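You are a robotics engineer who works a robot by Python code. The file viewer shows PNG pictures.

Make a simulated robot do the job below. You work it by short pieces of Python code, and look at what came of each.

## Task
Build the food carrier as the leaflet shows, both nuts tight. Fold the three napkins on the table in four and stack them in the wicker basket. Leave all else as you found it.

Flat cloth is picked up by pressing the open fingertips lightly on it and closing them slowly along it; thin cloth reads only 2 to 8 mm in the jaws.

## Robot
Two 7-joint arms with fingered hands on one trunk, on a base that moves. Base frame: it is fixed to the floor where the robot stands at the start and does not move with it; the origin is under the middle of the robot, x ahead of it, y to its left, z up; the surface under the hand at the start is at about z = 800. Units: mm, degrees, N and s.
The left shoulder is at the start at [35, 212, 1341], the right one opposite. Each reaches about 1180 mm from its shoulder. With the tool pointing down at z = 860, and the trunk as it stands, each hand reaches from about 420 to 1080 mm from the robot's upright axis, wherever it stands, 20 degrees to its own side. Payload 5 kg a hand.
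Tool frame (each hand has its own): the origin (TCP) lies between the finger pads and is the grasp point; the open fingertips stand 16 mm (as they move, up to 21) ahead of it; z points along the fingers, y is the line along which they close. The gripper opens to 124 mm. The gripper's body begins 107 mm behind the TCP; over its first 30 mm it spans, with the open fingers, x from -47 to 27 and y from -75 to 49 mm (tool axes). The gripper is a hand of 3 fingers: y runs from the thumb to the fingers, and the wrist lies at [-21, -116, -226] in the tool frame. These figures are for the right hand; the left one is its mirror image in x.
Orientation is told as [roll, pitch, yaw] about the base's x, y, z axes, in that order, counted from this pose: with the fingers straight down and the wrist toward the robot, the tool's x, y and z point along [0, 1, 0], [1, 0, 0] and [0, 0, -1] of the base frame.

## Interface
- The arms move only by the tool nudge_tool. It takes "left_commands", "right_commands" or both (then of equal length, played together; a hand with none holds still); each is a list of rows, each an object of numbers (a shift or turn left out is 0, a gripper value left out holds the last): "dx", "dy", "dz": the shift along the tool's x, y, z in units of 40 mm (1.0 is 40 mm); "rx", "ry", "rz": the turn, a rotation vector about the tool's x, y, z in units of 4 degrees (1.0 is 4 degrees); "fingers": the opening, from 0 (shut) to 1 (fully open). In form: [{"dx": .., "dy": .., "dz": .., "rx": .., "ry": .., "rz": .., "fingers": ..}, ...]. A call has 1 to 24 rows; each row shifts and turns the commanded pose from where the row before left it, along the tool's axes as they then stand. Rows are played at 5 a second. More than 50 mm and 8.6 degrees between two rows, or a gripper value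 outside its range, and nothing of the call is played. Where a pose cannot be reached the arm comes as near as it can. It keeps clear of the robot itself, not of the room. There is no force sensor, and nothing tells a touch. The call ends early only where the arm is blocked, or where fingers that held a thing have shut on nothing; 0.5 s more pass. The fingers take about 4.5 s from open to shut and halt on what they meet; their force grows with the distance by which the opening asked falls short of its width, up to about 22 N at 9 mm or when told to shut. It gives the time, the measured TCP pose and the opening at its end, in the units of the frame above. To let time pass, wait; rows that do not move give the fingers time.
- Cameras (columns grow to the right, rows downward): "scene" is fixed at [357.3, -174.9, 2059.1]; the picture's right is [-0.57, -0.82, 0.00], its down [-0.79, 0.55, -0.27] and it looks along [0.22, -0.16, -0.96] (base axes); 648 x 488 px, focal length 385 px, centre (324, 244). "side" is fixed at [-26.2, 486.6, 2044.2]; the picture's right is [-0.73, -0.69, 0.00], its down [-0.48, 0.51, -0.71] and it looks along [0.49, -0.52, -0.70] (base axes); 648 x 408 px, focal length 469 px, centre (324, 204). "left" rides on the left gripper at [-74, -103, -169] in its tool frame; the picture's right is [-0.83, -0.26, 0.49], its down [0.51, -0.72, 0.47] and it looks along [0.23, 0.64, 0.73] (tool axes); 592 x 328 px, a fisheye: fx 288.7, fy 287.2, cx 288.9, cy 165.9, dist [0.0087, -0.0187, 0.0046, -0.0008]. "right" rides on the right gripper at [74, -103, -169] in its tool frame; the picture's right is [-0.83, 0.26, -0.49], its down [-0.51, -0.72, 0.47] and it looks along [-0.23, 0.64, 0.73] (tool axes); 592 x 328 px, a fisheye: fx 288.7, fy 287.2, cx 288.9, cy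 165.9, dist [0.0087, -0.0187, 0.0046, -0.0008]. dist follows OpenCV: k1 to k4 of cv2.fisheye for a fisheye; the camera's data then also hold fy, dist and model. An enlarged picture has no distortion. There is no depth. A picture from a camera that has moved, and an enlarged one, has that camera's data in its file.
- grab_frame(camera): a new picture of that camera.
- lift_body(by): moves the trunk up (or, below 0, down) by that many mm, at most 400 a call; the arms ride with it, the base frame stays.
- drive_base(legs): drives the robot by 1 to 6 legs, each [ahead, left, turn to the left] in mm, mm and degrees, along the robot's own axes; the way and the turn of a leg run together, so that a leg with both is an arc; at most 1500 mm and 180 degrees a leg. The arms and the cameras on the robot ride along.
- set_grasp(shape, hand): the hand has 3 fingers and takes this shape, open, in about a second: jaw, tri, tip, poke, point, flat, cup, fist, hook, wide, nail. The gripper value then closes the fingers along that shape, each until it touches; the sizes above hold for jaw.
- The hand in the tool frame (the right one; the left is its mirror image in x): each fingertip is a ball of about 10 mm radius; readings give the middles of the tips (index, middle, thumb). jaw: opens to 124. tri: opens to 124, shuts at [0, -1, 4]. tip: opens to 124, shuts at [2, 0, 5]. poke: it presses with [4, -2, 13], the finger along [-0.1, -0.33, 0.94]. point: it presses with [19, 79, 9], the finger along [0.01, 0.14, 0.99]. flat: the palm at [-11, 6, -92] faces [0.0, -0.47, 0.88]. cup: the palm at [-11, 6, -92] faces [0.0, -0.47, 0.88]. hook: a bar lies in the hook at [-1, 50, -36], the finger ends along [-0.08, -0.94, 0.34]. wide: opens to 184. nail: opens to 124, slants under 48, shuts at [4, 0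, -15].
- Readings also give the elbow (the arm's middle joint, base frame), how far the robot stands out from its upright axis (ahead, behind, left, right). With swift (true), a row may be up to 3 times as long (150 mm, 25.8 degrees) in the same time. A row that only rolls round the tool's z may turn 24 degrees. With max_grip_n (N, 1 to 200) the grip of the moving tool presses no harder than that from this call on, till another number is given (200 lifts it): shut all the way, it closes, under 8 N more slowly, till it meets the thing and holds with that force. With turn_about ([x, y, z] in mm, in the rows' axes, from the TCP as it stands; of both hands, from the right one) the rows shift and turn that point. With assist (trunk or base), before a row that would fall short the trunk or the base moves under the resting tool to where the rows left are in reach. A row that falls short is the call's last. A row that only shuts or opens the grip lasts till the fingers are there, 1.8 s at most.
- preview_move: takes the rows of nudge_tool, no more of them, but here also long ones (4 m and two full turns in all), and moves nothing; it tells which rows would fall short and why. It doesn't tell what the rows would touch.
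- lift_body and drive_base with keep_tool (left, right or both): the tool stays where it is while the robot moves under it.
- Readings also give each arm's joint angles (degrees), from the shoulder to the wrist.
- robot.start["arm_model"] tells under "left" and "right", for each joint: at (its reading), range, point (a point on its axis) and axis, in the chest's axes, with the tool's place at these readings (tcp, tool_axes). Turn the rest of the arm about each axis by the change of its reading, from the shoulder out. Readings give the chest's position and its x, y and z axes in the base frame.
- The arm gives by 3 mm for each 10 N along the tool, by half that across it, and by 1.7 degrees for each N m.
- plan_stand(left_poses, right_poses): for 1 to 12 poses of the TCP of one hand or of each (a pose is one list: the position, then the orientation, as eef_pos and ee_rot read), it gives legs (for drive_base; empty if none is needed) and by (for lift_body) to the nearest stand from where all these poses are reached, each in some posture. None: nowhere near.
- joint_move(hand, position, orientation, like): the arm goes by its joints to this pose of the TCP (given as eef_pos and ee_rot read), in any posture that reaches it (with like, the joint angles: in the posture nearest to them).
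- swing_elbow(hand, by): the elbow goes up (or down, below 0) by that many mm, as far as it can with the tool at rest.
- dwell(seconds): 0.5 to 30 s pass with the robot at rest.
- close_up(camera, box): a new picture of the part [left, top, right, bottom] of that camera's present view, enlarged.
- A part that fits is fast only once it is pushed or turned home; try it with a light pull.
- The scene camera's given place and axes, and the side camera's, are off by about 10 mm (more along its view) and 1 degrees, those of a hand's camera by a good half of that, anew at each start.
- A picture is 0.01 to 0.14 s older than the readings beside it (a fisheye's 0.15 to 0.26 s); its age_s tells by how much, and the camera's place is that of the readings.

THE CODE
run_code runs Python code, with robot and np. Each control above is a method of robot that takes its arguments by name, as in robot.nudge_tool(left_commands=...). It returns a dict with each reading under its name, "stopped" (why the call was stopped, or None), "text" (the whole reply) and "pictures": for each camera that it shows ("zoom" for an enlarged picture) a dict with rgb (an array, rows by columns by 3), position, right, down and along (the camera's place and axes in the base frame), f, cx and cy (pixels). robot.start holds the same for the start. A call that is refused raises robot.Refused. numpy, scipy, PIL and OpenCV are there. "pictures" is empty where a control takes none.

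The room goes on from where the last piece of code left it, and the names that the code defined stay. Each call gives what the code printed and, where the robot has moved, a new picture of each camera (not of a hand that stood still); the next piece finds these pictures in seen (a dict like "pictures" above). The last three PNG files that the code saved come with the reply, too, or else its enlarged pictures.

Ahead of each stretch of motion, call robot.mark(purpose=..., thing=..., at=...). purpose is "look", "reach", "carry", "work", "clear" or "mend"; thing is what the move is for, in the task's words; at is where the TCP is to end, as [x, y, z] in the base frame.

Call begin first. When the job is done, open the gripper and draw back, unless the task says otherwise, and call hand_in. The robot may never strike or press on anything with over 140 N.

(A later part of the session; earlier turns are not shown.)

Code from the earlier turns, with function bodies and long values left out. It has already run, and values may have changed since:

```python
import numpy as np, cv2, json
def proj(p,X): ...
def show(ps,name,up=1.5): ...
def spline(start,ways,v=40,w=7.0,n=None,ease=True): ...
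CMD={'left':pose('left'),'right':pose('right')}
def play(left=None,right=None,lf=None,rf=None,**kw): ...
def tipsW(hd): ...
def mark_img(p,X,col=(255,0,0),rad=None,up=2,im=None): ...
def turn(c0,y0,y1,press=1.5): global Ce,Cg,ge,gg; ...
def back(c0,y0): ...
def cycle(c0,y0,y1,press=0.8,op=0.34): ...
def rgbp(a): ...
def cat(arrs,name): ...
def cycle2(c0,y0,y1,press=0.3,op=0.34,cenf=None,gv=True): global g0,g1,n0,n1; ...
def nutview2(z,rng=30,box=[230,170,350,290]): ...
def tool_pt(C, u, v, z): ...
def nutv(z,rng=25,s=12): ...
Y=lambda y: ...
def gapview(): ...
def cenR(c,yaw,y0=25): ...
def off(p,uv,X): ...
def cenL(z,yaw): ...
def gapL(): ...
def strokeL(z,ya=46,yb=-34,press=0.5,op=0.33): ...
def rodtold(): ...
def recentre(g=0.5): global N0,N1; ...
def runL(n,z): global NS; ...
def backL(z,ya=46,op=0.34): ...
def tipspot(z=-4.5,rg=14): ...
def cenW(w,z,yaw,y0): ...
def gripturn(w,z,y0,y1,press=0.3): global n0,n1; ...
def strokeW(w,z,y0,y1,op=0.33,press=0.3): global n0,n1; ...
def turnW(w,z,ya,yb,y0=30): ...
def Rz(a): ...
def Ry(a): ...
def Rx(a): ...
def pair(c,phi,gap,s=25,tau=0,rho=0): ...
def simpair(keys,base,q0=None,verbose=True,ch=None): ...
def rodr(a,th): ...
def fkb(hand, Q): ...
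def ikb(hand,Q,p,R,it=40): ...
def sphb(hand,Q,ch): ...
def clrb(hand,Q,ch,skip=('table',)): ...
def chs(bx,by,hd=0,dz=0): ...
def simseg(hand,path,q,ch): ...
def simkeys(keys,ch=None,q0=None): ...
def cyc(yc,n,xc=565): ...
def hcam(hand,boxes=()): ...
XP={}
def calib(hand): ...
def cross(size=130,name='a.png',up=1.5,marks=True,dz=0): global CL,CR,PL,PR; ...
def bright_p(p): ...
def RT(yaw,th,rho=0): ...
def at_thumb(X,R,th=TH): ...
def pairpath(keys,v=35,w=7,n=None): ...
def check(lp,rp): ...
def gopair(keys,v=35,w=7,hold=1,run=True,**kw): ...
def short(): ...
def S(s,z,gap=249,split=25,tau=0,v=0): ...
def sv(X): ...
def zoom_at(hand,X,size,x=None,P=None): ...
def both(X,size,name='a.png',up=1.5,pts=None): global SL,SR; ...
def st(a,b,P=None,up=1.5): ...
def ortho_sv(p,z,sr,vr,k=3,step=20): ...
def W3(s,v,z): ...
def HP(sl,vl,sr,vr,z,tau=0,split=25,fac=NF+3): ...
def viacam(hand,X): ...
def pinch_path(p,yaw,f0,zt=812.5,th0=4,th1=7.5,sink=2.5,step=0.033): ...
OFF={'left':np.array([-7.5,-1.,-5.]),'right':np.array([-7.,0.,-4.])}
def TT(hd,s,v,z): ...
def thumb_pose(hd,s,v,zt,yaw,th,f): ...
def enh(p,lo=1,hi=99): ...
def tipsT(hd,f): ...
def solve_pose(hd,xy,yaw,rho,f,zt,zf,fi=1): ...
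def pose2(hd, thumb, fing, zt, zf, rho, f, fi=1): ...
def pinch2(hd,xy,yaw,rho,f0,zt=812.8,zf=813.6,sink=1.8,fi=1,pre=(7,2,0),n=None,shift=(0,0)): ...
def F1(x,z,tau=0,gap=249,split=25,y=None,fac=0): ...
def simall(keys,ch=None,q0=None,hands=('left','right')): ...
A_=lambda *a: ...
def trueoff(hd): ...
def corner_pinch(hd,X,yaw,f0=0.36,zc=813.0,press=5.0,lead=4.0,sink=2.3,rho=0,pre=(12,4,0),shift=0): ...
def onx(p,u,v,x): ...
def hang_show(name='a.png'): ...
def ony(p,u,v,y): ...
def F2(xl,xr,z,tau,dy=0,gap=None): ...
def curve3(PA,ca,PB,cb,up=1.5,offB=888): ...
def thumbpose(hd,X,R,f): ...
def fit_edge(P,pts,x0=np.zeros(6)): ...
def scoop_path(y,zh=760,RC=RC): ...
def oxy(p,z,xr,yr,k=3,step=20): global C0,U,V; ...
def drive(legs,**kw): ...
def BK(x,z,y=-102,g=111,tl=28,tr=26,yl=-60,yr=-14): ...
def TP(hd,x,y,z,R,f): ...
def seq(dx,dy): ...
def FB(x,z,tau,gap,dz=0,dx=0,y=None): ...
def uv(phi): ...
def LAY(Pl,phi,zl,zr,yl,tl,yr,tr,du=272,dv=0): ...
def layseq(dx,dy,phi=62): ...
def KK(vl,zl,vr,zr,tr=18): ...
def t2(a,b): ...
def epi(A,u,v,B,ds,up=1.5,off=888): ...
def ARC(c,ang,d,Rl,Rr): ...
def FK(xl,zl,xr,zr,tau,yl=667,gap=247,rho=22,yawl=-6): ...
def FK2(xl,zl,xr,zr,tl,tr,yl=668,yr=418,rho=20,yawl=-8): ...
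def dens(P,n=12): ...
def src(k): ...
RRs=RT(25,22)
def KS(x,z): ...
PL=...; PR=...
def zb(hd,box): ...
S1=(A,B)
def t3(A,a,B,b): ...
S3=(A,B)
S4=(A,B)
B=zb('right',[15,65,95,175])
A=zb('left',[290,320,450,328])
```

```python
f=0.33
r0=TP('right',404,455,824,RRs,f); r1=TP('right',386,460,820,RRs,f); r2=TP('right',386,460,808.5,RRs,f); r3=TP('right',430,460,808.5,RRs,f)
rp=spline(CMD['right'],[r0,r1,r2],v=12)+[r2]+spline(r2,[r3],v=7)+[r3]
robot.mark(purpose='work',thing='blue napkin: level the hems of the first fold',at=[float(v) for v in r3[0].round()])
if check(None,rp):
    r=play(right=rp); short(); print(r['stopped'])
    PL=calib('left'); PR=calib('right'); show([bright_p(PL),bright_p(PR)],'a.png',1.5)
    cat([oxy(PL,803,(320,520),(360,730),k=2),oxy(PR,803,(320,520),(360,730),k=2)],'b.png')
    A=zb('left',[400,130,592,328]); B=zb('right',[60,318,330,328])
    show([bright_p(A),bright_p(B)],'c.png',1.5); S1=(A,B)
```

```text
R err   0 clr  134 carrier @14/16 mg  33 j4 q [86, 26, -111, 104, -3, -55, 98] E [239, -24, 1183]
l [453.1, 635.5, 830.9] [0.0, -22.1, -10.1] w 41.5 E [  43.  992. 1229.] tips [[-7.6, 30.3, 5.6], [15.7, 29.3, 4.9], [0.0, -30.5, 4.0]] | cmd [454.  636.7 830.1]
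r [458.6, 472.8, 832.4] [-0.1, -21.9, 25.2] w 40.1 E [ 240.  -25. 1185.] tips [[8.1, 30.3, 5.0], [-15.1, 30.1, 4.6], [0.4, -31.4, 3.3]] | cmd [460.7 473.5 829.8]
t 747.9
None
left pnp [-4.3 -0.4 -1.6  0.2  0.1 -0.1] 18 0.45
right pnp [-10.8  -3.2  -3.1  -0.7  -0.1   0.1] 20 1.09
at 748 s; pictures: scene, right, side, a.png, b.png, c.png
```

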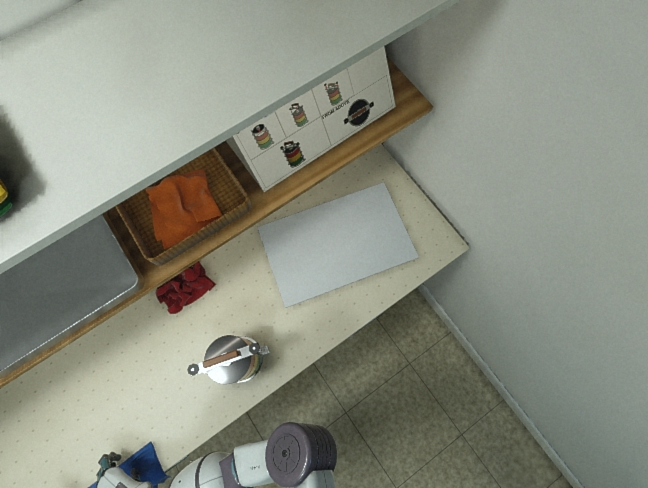

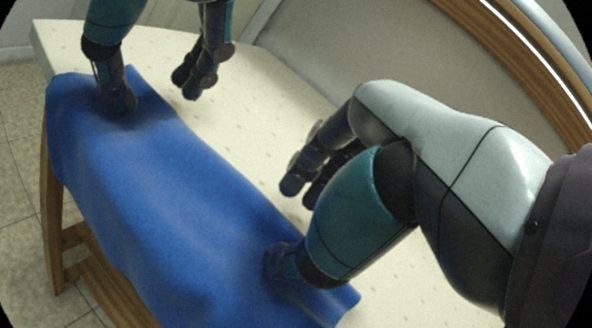

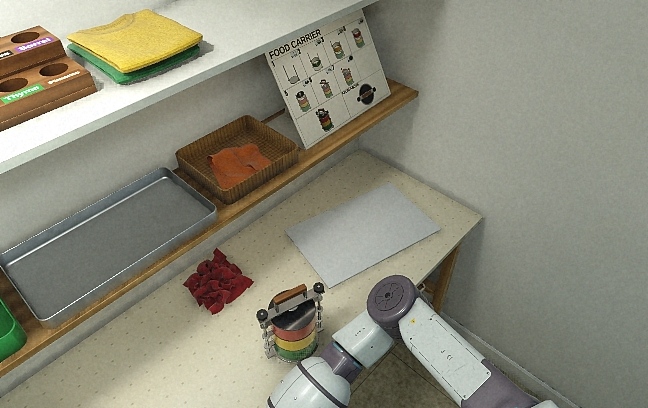

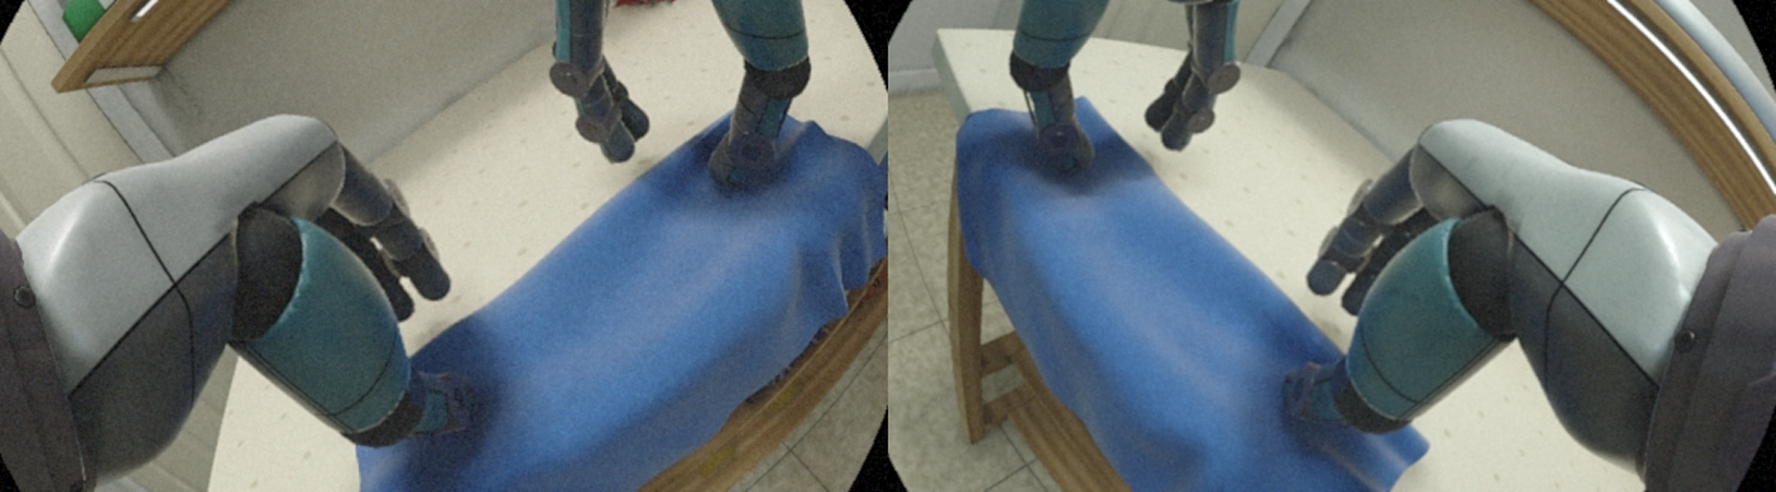

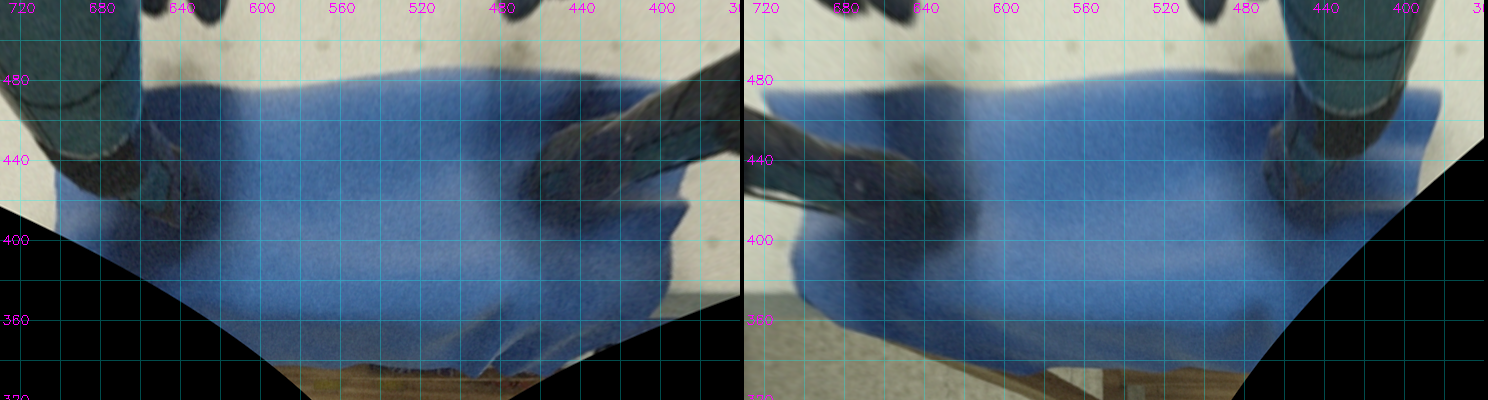

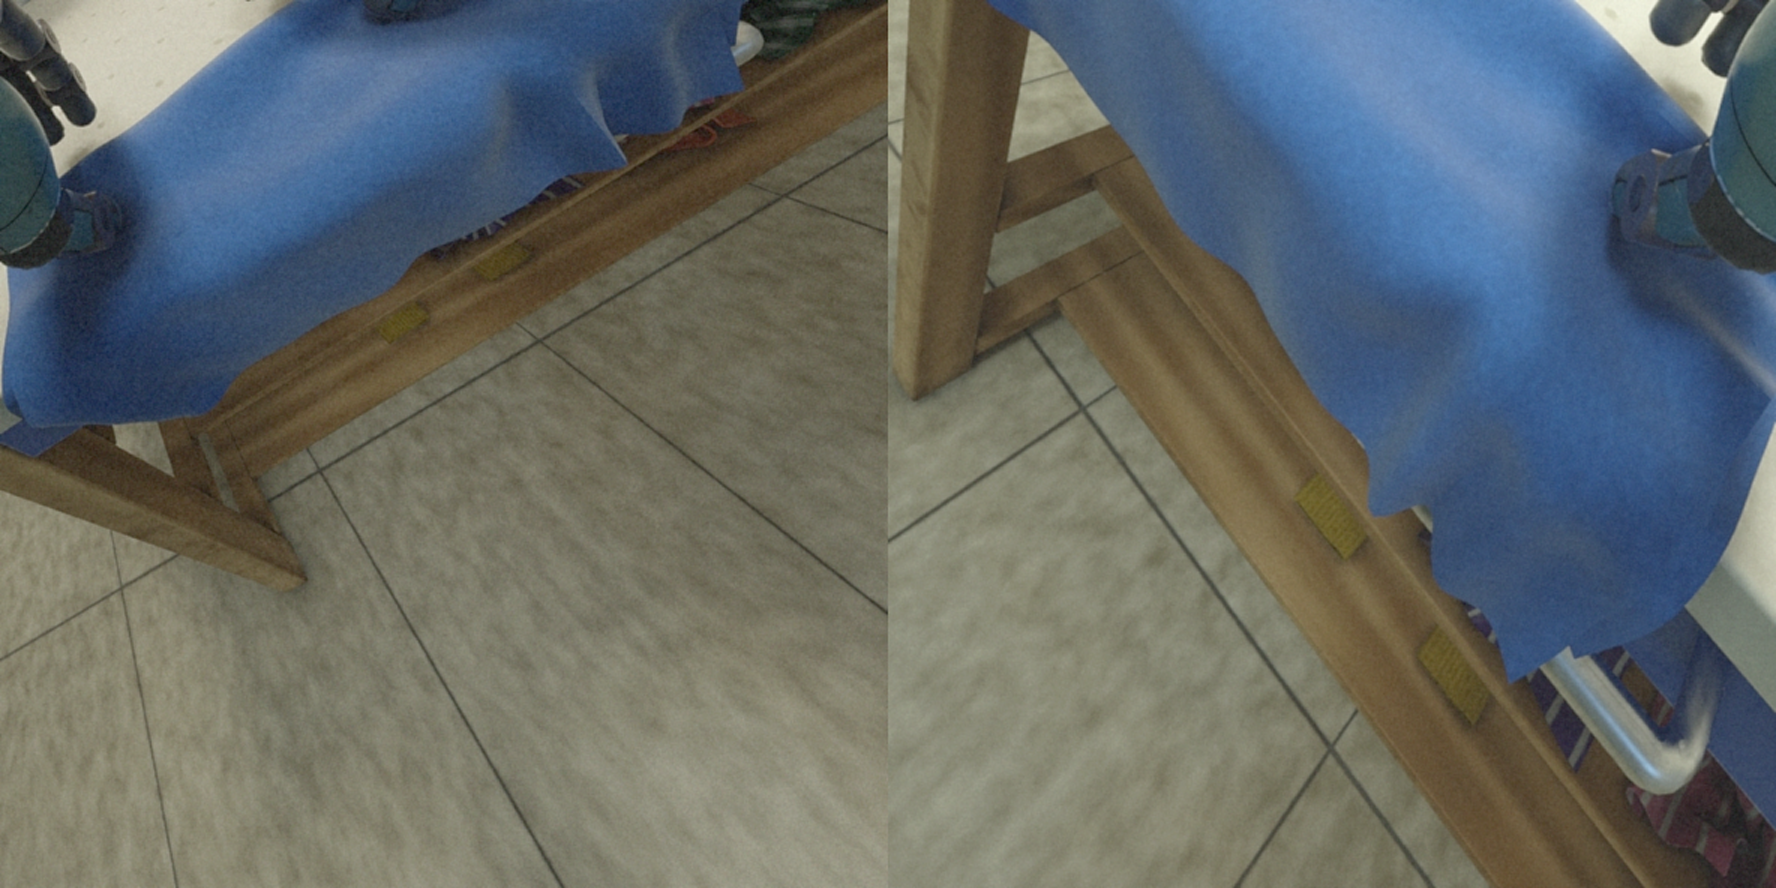

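```python
B2=zb('right',[20,60,220,260]); A2=zb('left',[150,318,390,328])
show([enh(A2),enh(B2)],'a.png',1.5); S2=(A2,B2)
t3(S1[0],(742,90),S1[1],(1512,682))
t3(S1[0],(625,163),S1[1],(1375,513))
t3(S1[0],(415,260),S1[1],(1245,280))
```

```text
[351.7 407.4 748. ] [0.2, 0.2]
[350.8 455.9 749.9] [0.1, 0.1]
[370.9 528.2 724.7] [0.6, 0.6]
at 748 s; pictures: a.png
```

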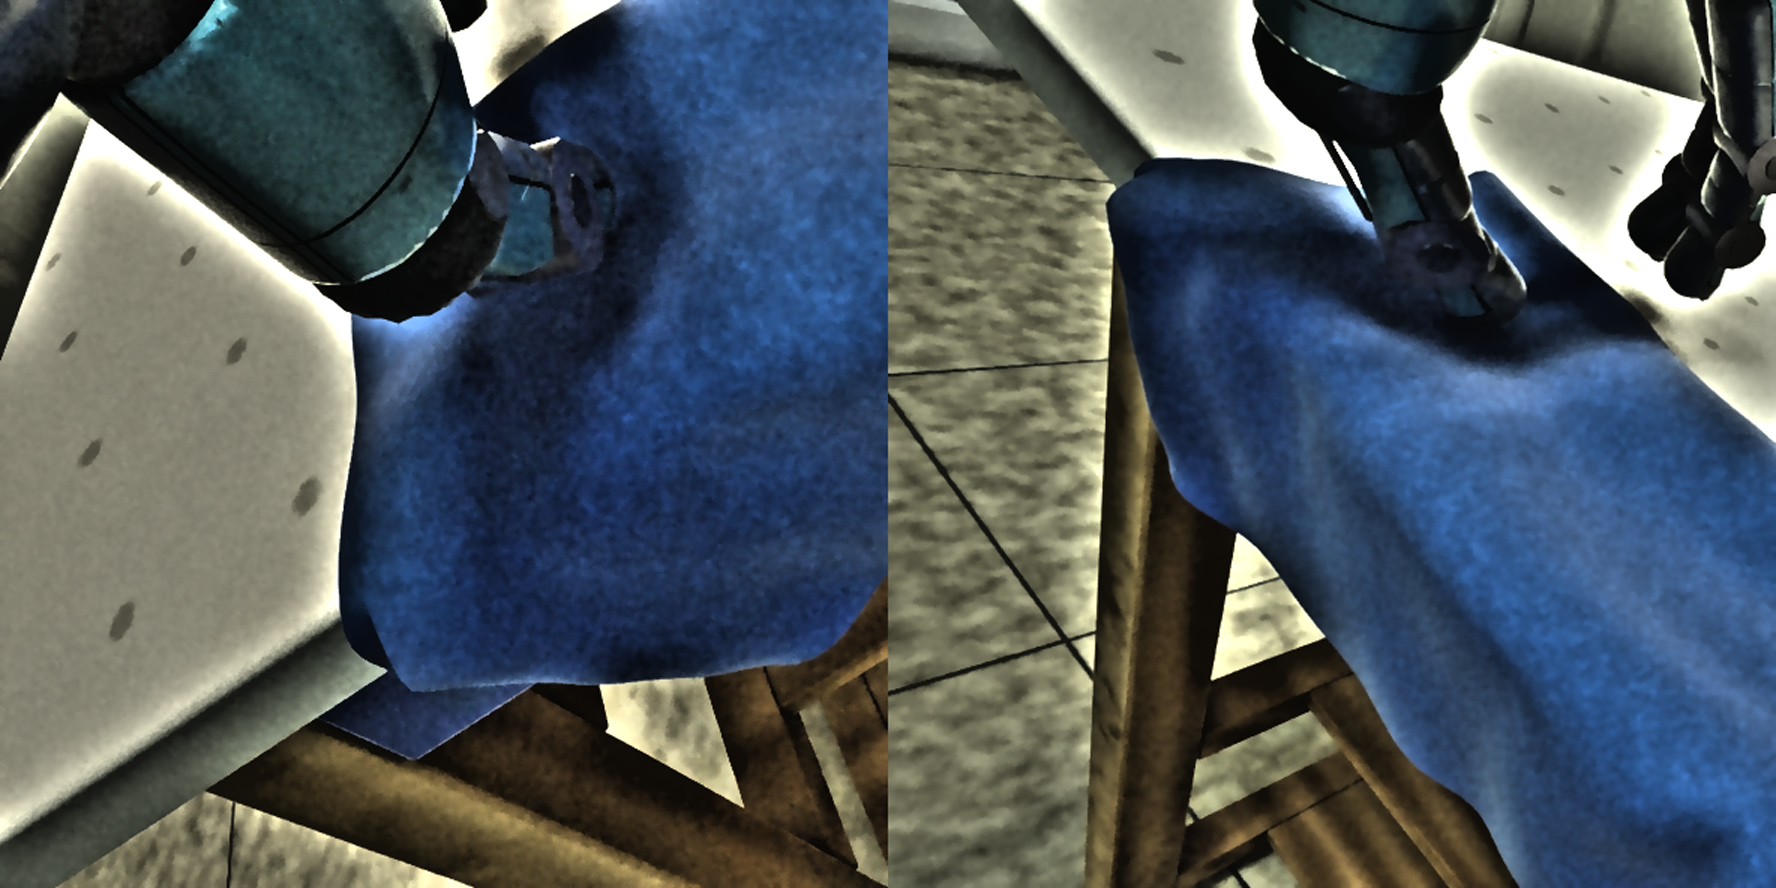

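```python
t3(S2[0],(412,690),S2[1],(1108,205)); t3(S2[0],(800,660),S2[1],(1180,490))
RC2=RT(2,66)
l0=(CMD['left'][0]+[-4,0,18],CMD['left'][1])
l1=TP('left',345,642,835,RT(-6,36),0.5)
OFFs=OFF['left'].copy(); OFF['left']=A_(-6,-2.5,2)
l2=TP('left',305,632,780,RT(0,56),0.62); l3=TP('left',308,622,735,RC2,0.66)
lp=spline(CMD['left'],[l0,l1,l2,l3],v=24,w=6); lf=[None,None,0.66]
robot.mark(purpose='reach',thing='blue napkin: the hem',at=[float(v) for v in l3[0].round()])
if check(lp,None):
    r=play(left=lp+[l3]*2,lf=lf); short(); print(r['stopped'])
    PR=calib('right'); PL=robot.grab_frame(camera='left')['pictures']['left']; print(PL['position'])
    A=zoom_at('left',[365,640,770],220); B=zoom_at('right',[350,640,770],170,XP['right'])
    show([bright_p(A),bright_p(B)],'a.png',1.5); S1=(A,B)
```

```text
[365.9 704.1 787.3] [0.2, 0.2]
[361.8 651.  732.4] [0.3, 0.3]
L err   0 clr  327 shelf   @0/10 mg  21 j4 q [50, 53, -105, 103, -75, -92, 132] E [-1, 942, 1080]
l [330.7, 623.4, 782.3] [-1.0, -66.1, 2.8] w 83.3 E [   2.  942. 1080.] tips [[-7.7, 51.2, 4.9], [16.5, 49.5, 5.2], [-0.3, -52.4, 4.0]] | cmd [331.2 625.1 782.1]
r [459.4, 472.7, 832.2] [-0.2, -21.9, 25.2] w 41.5 E [ 240.  -25. 1185.] tips [[8.1, 30.3, 5.0], [-15.1, 30.1, 4.6], [-0.1, -30.9, 3.5]] | cmd [460.7 473.5 829.8]
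t 750.8
None
right pnp [-9.3 -2.6 -0.7 -0.8  0.4  0.1] 26 0.57
[136.5 543.9 756.8]
at 751 s; pictures: scene, left, side, a.png
```

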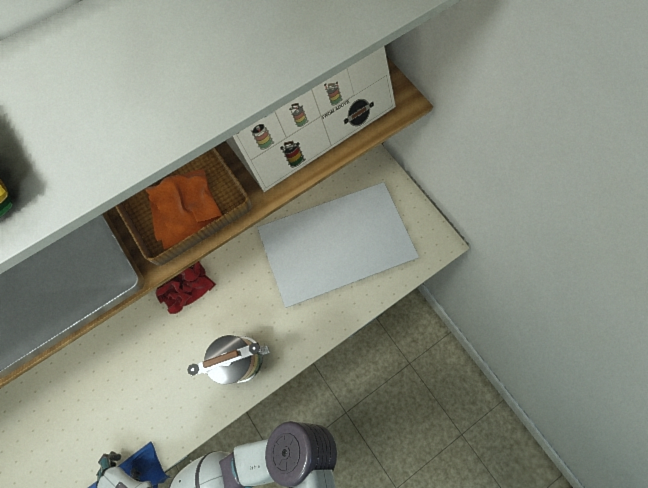

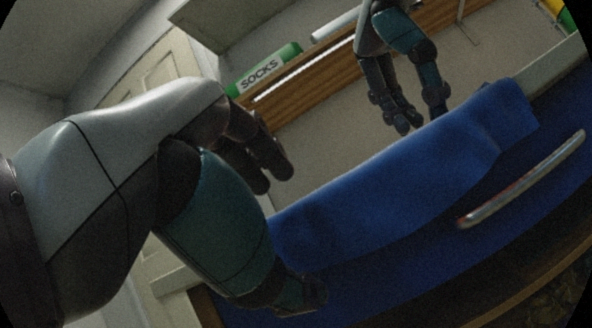

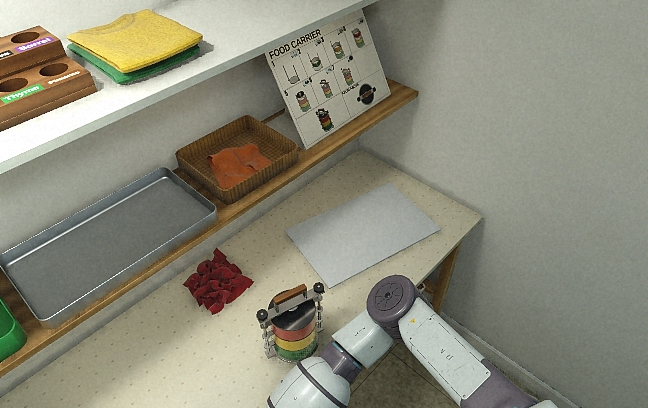

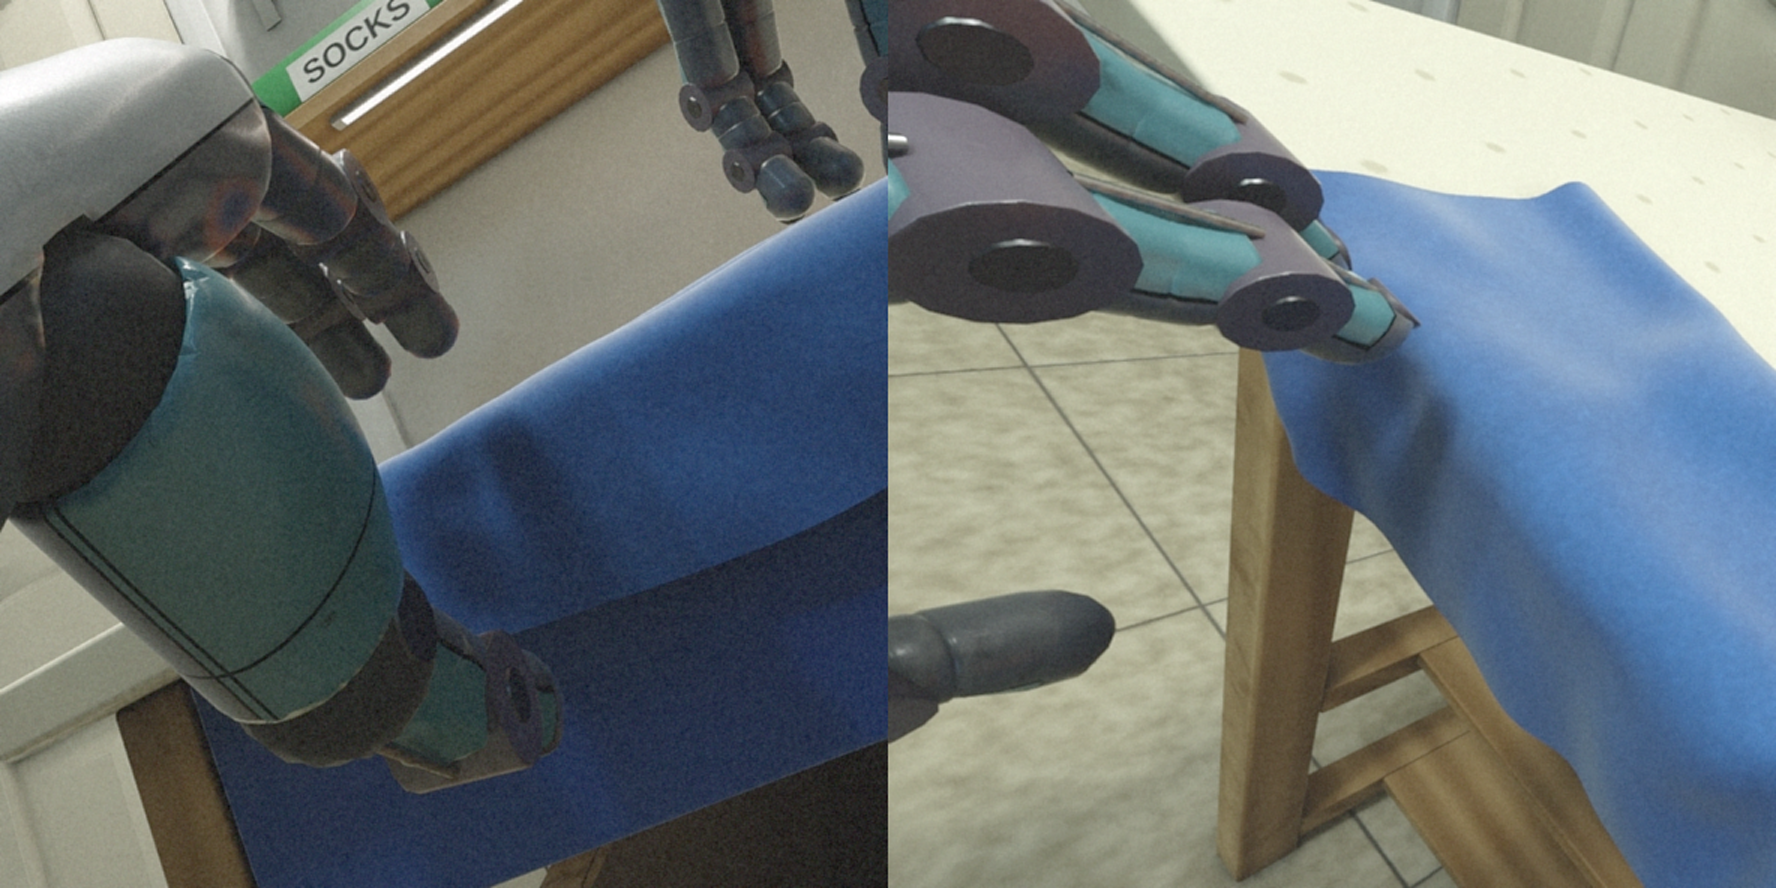

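```python
def oyz(p,x,yr,zr,k=3,step=20):
    ys=np.arange(yr[1],yr[0],-1/k); zs=np.arange(zr[1],zr[0],-1/k); Zg,Yg=np.meshgrid(zs,ys,indexing='ij')
    X=np.stack([np.full_like(Yg,x),Yg,Zg],-1); uv=proj(p,X.reshape(-1,3)).reshape(*Zg.shape,2).astype(np.float32)
    im=cv2.remap(p['rgb'],uv[...,0],uv[...,1],cv2.INTER_CUBIC); im=np.clip((im/255.)**0.6*300,0,255).astype(np.uint8); o=im.copy()
    for z in np.arange(np.ceil(zr[0]/step)*step,zr[1],step): cv2.line(o,(0,int((zr[1]-z)*k)),(o.shape[1],int((zr[1]-z)*k)),(0,255,255),1)
    for y in np.arange(np.ceil(yr[0]/step)*step,yr[1],step): cv2.line(o,(int((yr[1]-y)*k),0),(int((yr[1]-y)*k),o.shape[0]),(0,255,255),1)
    im=cv2.addWeighted(o,0.25,im,0.75,0)
    for z in np.arange(np.ceil(zr[0]/step)*step,zr[1],step): cv2.putText(im,'%d'%z,(2,int((zr[1]-z)*k)+4),0,0.45,(255,0,255),1)
    for y in np.arange(np.ceil(yr[0]/step/2)*step*2,yr[1],step*2): cv2.putText(im,'%d'%y,(int((yr[1]-y)*k)-12,12),0,0.45,(255,0,255),1)
    return im
Z=zb('left',[240,10,560,328])
cat([oyz(Z,366,(360,760),(670,840),k=4)],'a.png')
B=zoom_at('right',[330,622,770],150,XP['right'])
show([mark_img(bright_p(B),tipsW('left')+OFF['left'],up=1.5)],'b.png',1)
print(tipsW('left'))
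```

```text
[[356.15 616.85 827.18]
 [354.94 641.01 825.33]
 [313.16 622.17 732.77]]
at 751 s; pictures: a.png, b.png
```

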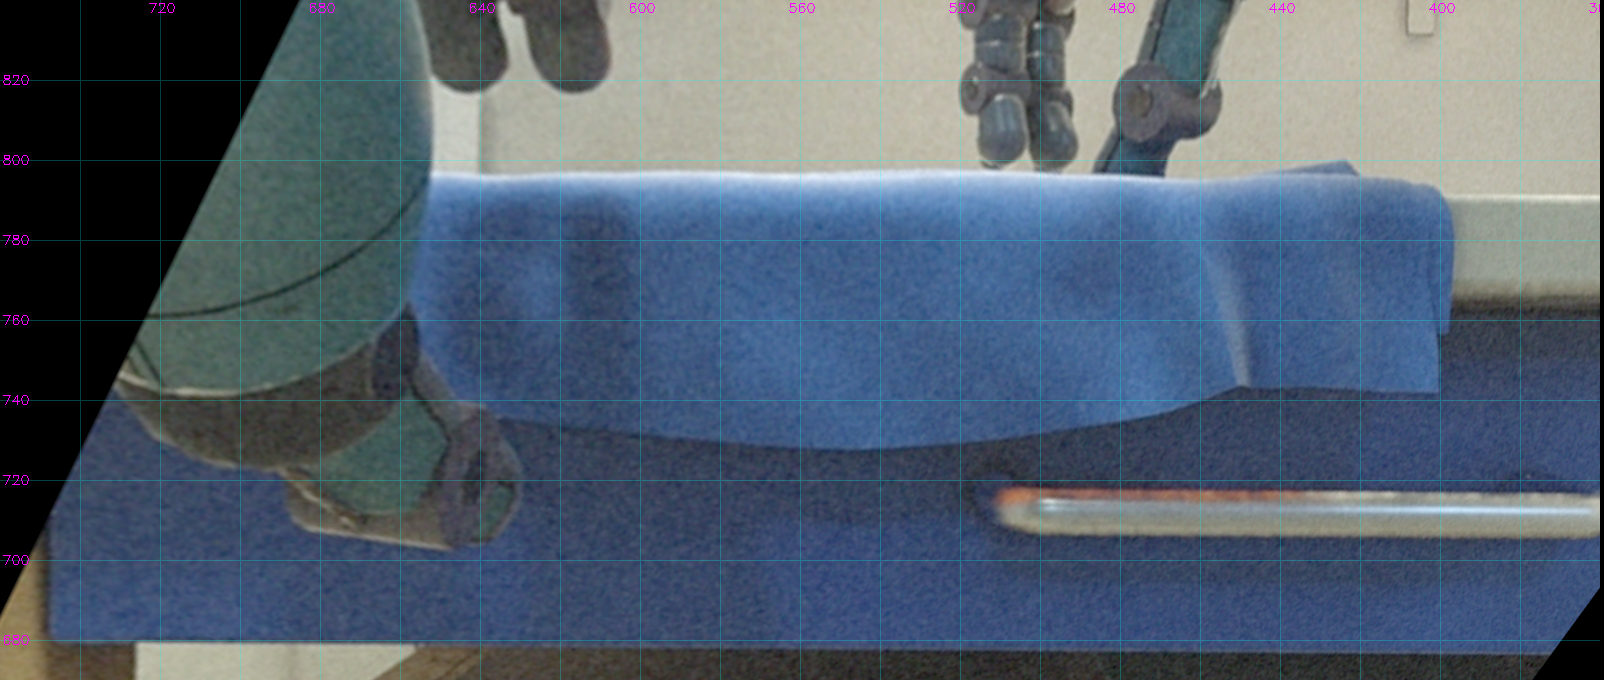

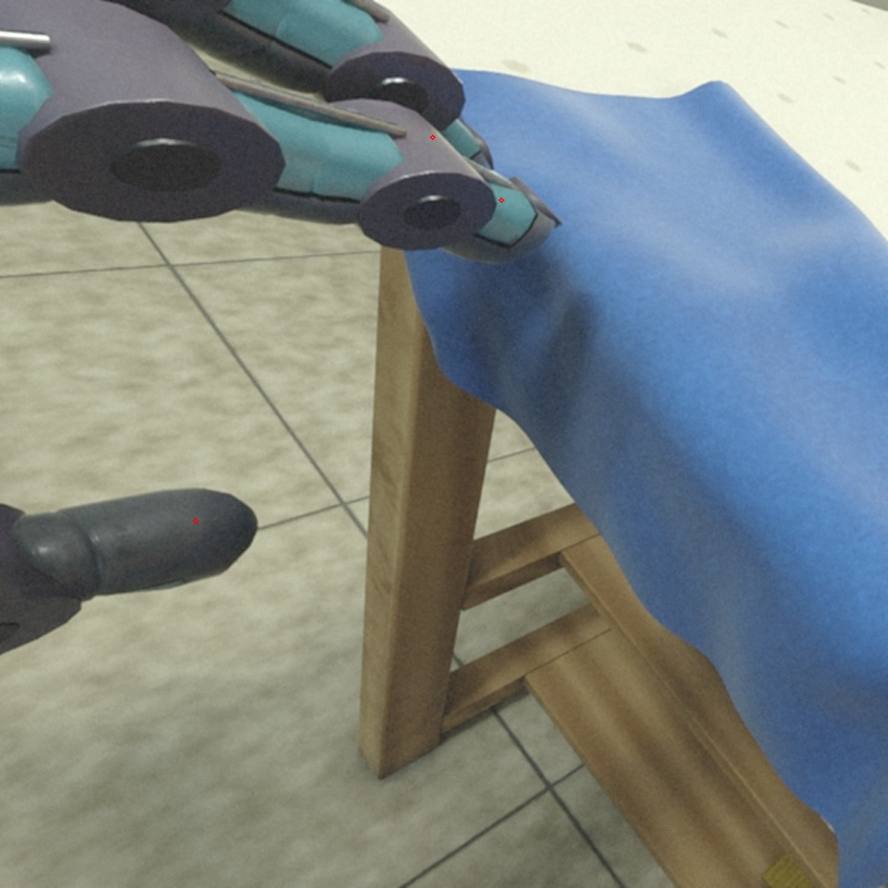

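```python
OFF['left']=A_(-4,-2.5,3)
f=0.66
W=[(340,622,724),(370,622,723),(369,622,743),(357,622,766),(351,624,792),(350,630,818)]
ks_=[TP('left',*w,RC2,f) for w in W]
lp=spline(CMD['left'],ks_,v=12)
robot.mark(purpose='mend',thing='blue napkin: turn out the folded-under corner',at=[float(v) for v in ks_[-1][0].round()])
if check(lp,None):
    r=play(left=lp+[lp[-1]]*2); short(); print(r['stopped'])
    PR=calib('right'); PL=robot.grab_frame(camera='left')['pictures']['left']; print(PL['position'])
    A=zoom_at('left',[360,650,795],200); B=zoom_at('right',[350,650,800],170,XP['right'])
    show([bright_p(A),bright_p(B)],'a.png',1.5); S1=(A,B)
```

```text
L err   0 clr  473 shelf   @14/15 mg  23 j6 q [57, 59, -104, 112, -71, -87, 127] E [5, 971, 1129]
l [370.3, 631.5, 863.8] [0.1, -66.0, 1.9] w 83.3 E [   6.  970. 1128.] tips [[-7.7, 51.2, 4.9], [16.5, 49.5, 5.2], [-0.3, -52.4, 4.0]] | cmd [371.2 633.1 864.1]
r [459.2, 472.6, 832.1] [-0.2, -21.9, 25.2] w 41.8 E [ 240.  -25. 1185.] tips [[8.1, 30.3, 5.0], [-15.1, 30.1, 4.6], [-0.1, -30.9, 3.5]] | cmd [460.7 473.5 829.8]
t 754.3
None
right pnp [-11.3  -3.1  -3.5  -0.7  -0.2   0.1] 27 1.24
[176.3 551.9 838. ]
at 754 s; pictures: scene, left, side, a.png
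```

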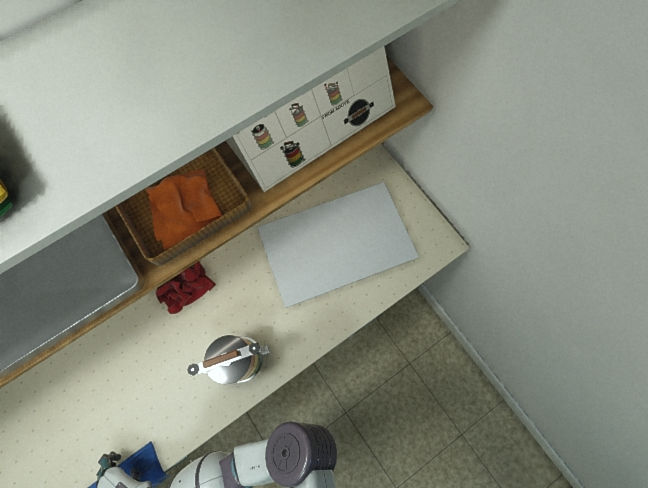

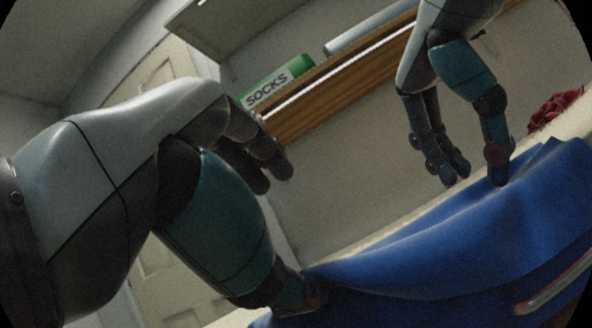

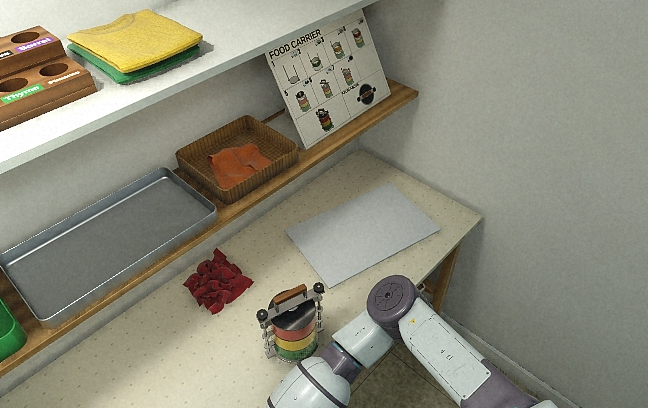

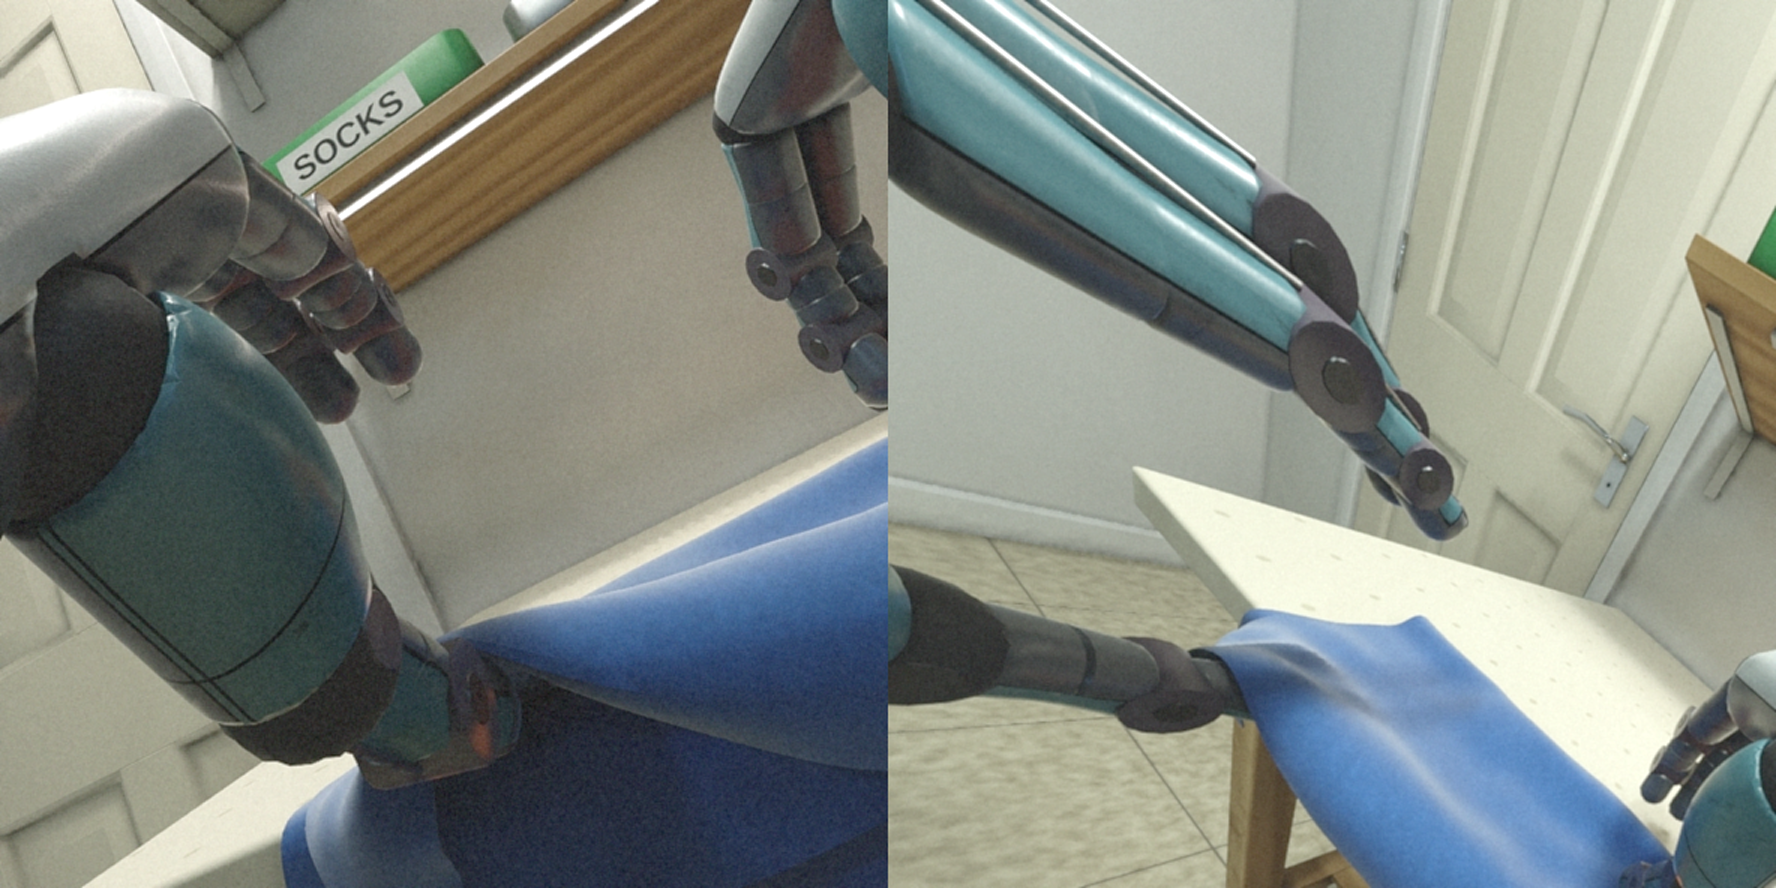

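```python
A=zb('left',[220,318,380,328]); B=zoom_at('right',[355,670,800],70,XP['right'])
show([bright_p(A),enh(B)],'a.png',1.5); S1=(A,B)
Z=zb('left',[180,318,440,328]); cat([oyz(Z,366,(520,760),(700,860),k=5)],'b.png')
```

```text
at 754 s; pictures: a.png, b.png
```

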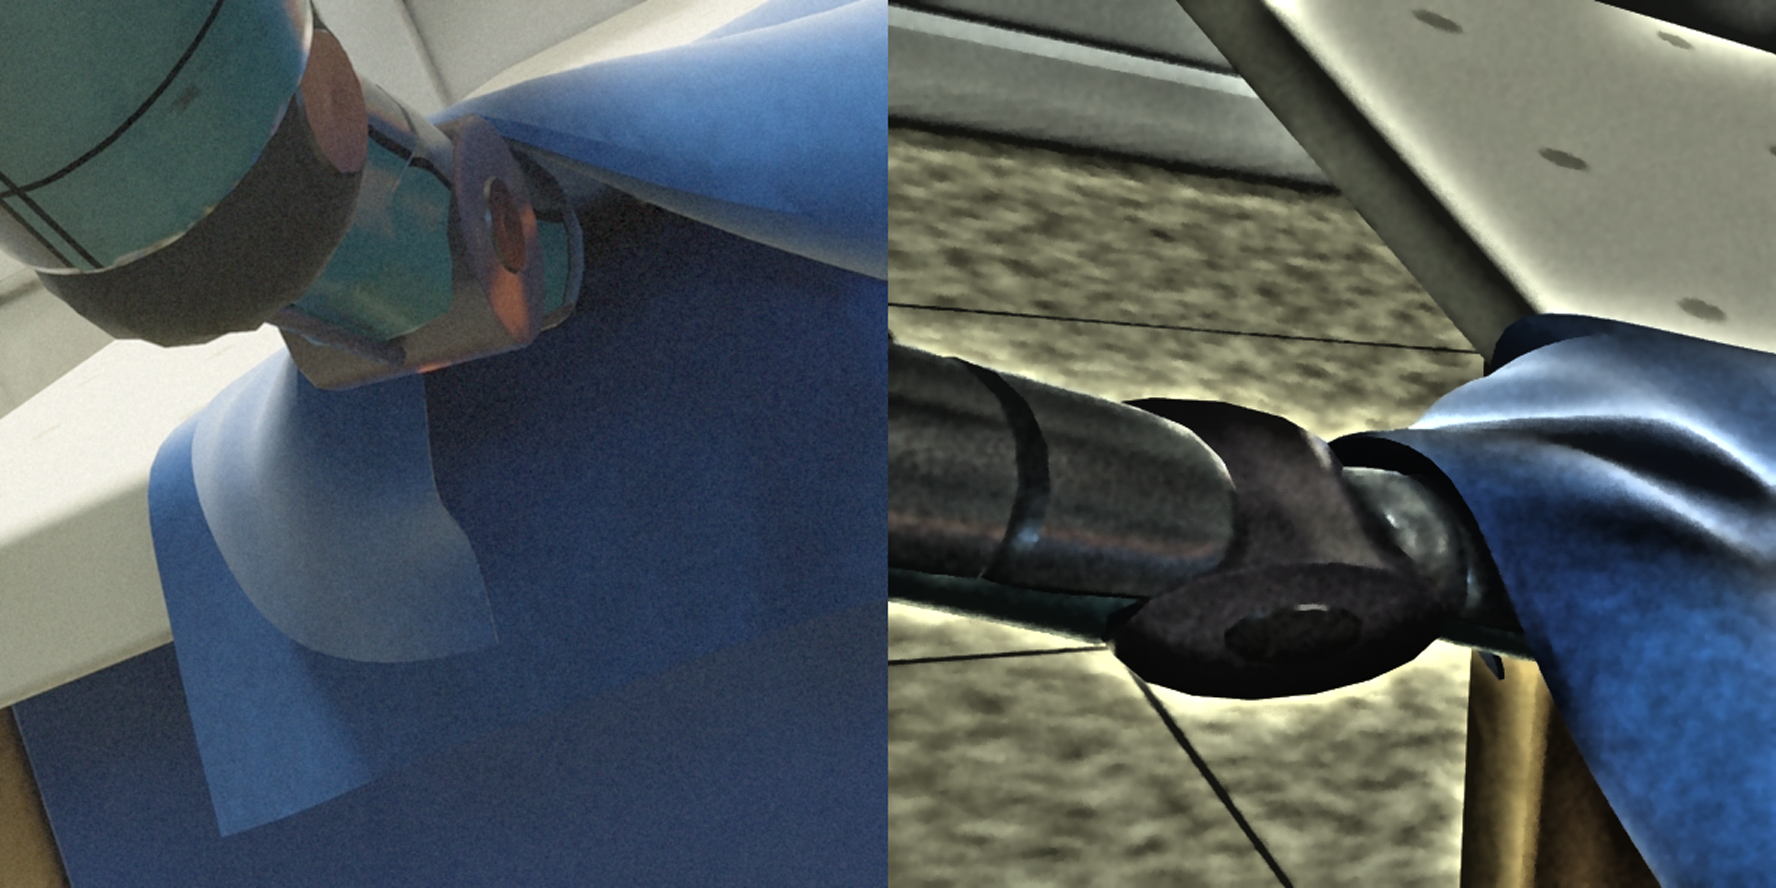

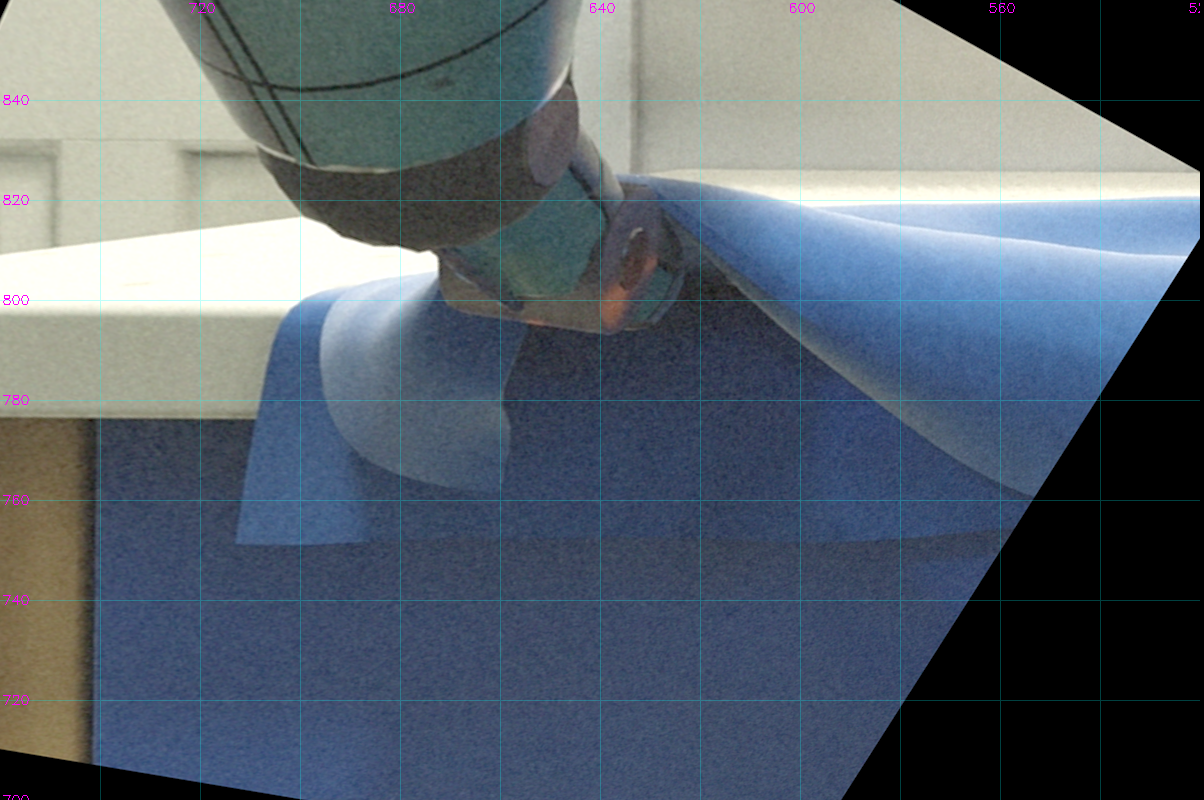

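```python
f=0.66
W=[(350,655,808),(351,685,790),(351,712,772),(345,738,762),(322,742,752)]
ks_=[TP('left',*w,RC2,f) for w in W]
lp=spline(CMD['left'],ks_,v=14)
robot.mark(purpose='mend',thing='blue napkin: turn out the folded-under corner',at=[float(v) for v in ks_[-1][0].round()])
if check(lp,None):
    r=play(left=lp+[lp[-1]]*2); short(); print(r['stopped'])
    PR=calib('right'); PL=robot.grab_frame(camera='left')['pictures']['left']; print(PL['position'])
    Z=zb('left',[240,10,560,328]); cat([oyz(Z,366,(400,780),(690,840),k=4)],'b.png')
    B=zoom_at('right',[380,640,800],190,XP['right']); A=zoom_at('left',[366,670,780],160)
    show([bright_p(A),bright_p(B)],'a.png',1.5); S1=(A,B)
```

```text
L err   0 clr  474 shelf   @0/12 mg  27 j6 q [53, 63, -107, 101, -76, -87, 143] E [-30, 991, 1141]
l [342.3, 743.9, 797.6] [0.1, -66.2, 1.9] w 83.3 E [ -30.  991. 1140.] tips [[-7.7, 51.2, 4.9], [16.5, 49.5, 5.2], [-0.3, -52.4, 4.0]] | cmd [343.2 745.1 798.1]
r [459.2, 472.7, 832.1] [-0.2, -21.9, 25.2] w 41.5 E [ 240.  -25. 1185.] tips [[8.1, 30.3, 5.0], [-15.1, 30.1, 4.6], [-0.1, -30.9, 3.5]] | cmd [460.7 473.5 829.8]
t 757.2
None
right pnp [-10.8  -2.6  -2.7  -0.8  -0.    0. ] 25 0.95
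[148.3 664.  771.4]
at 758 s; pictures: scene, left, side, b.png, a.png
```

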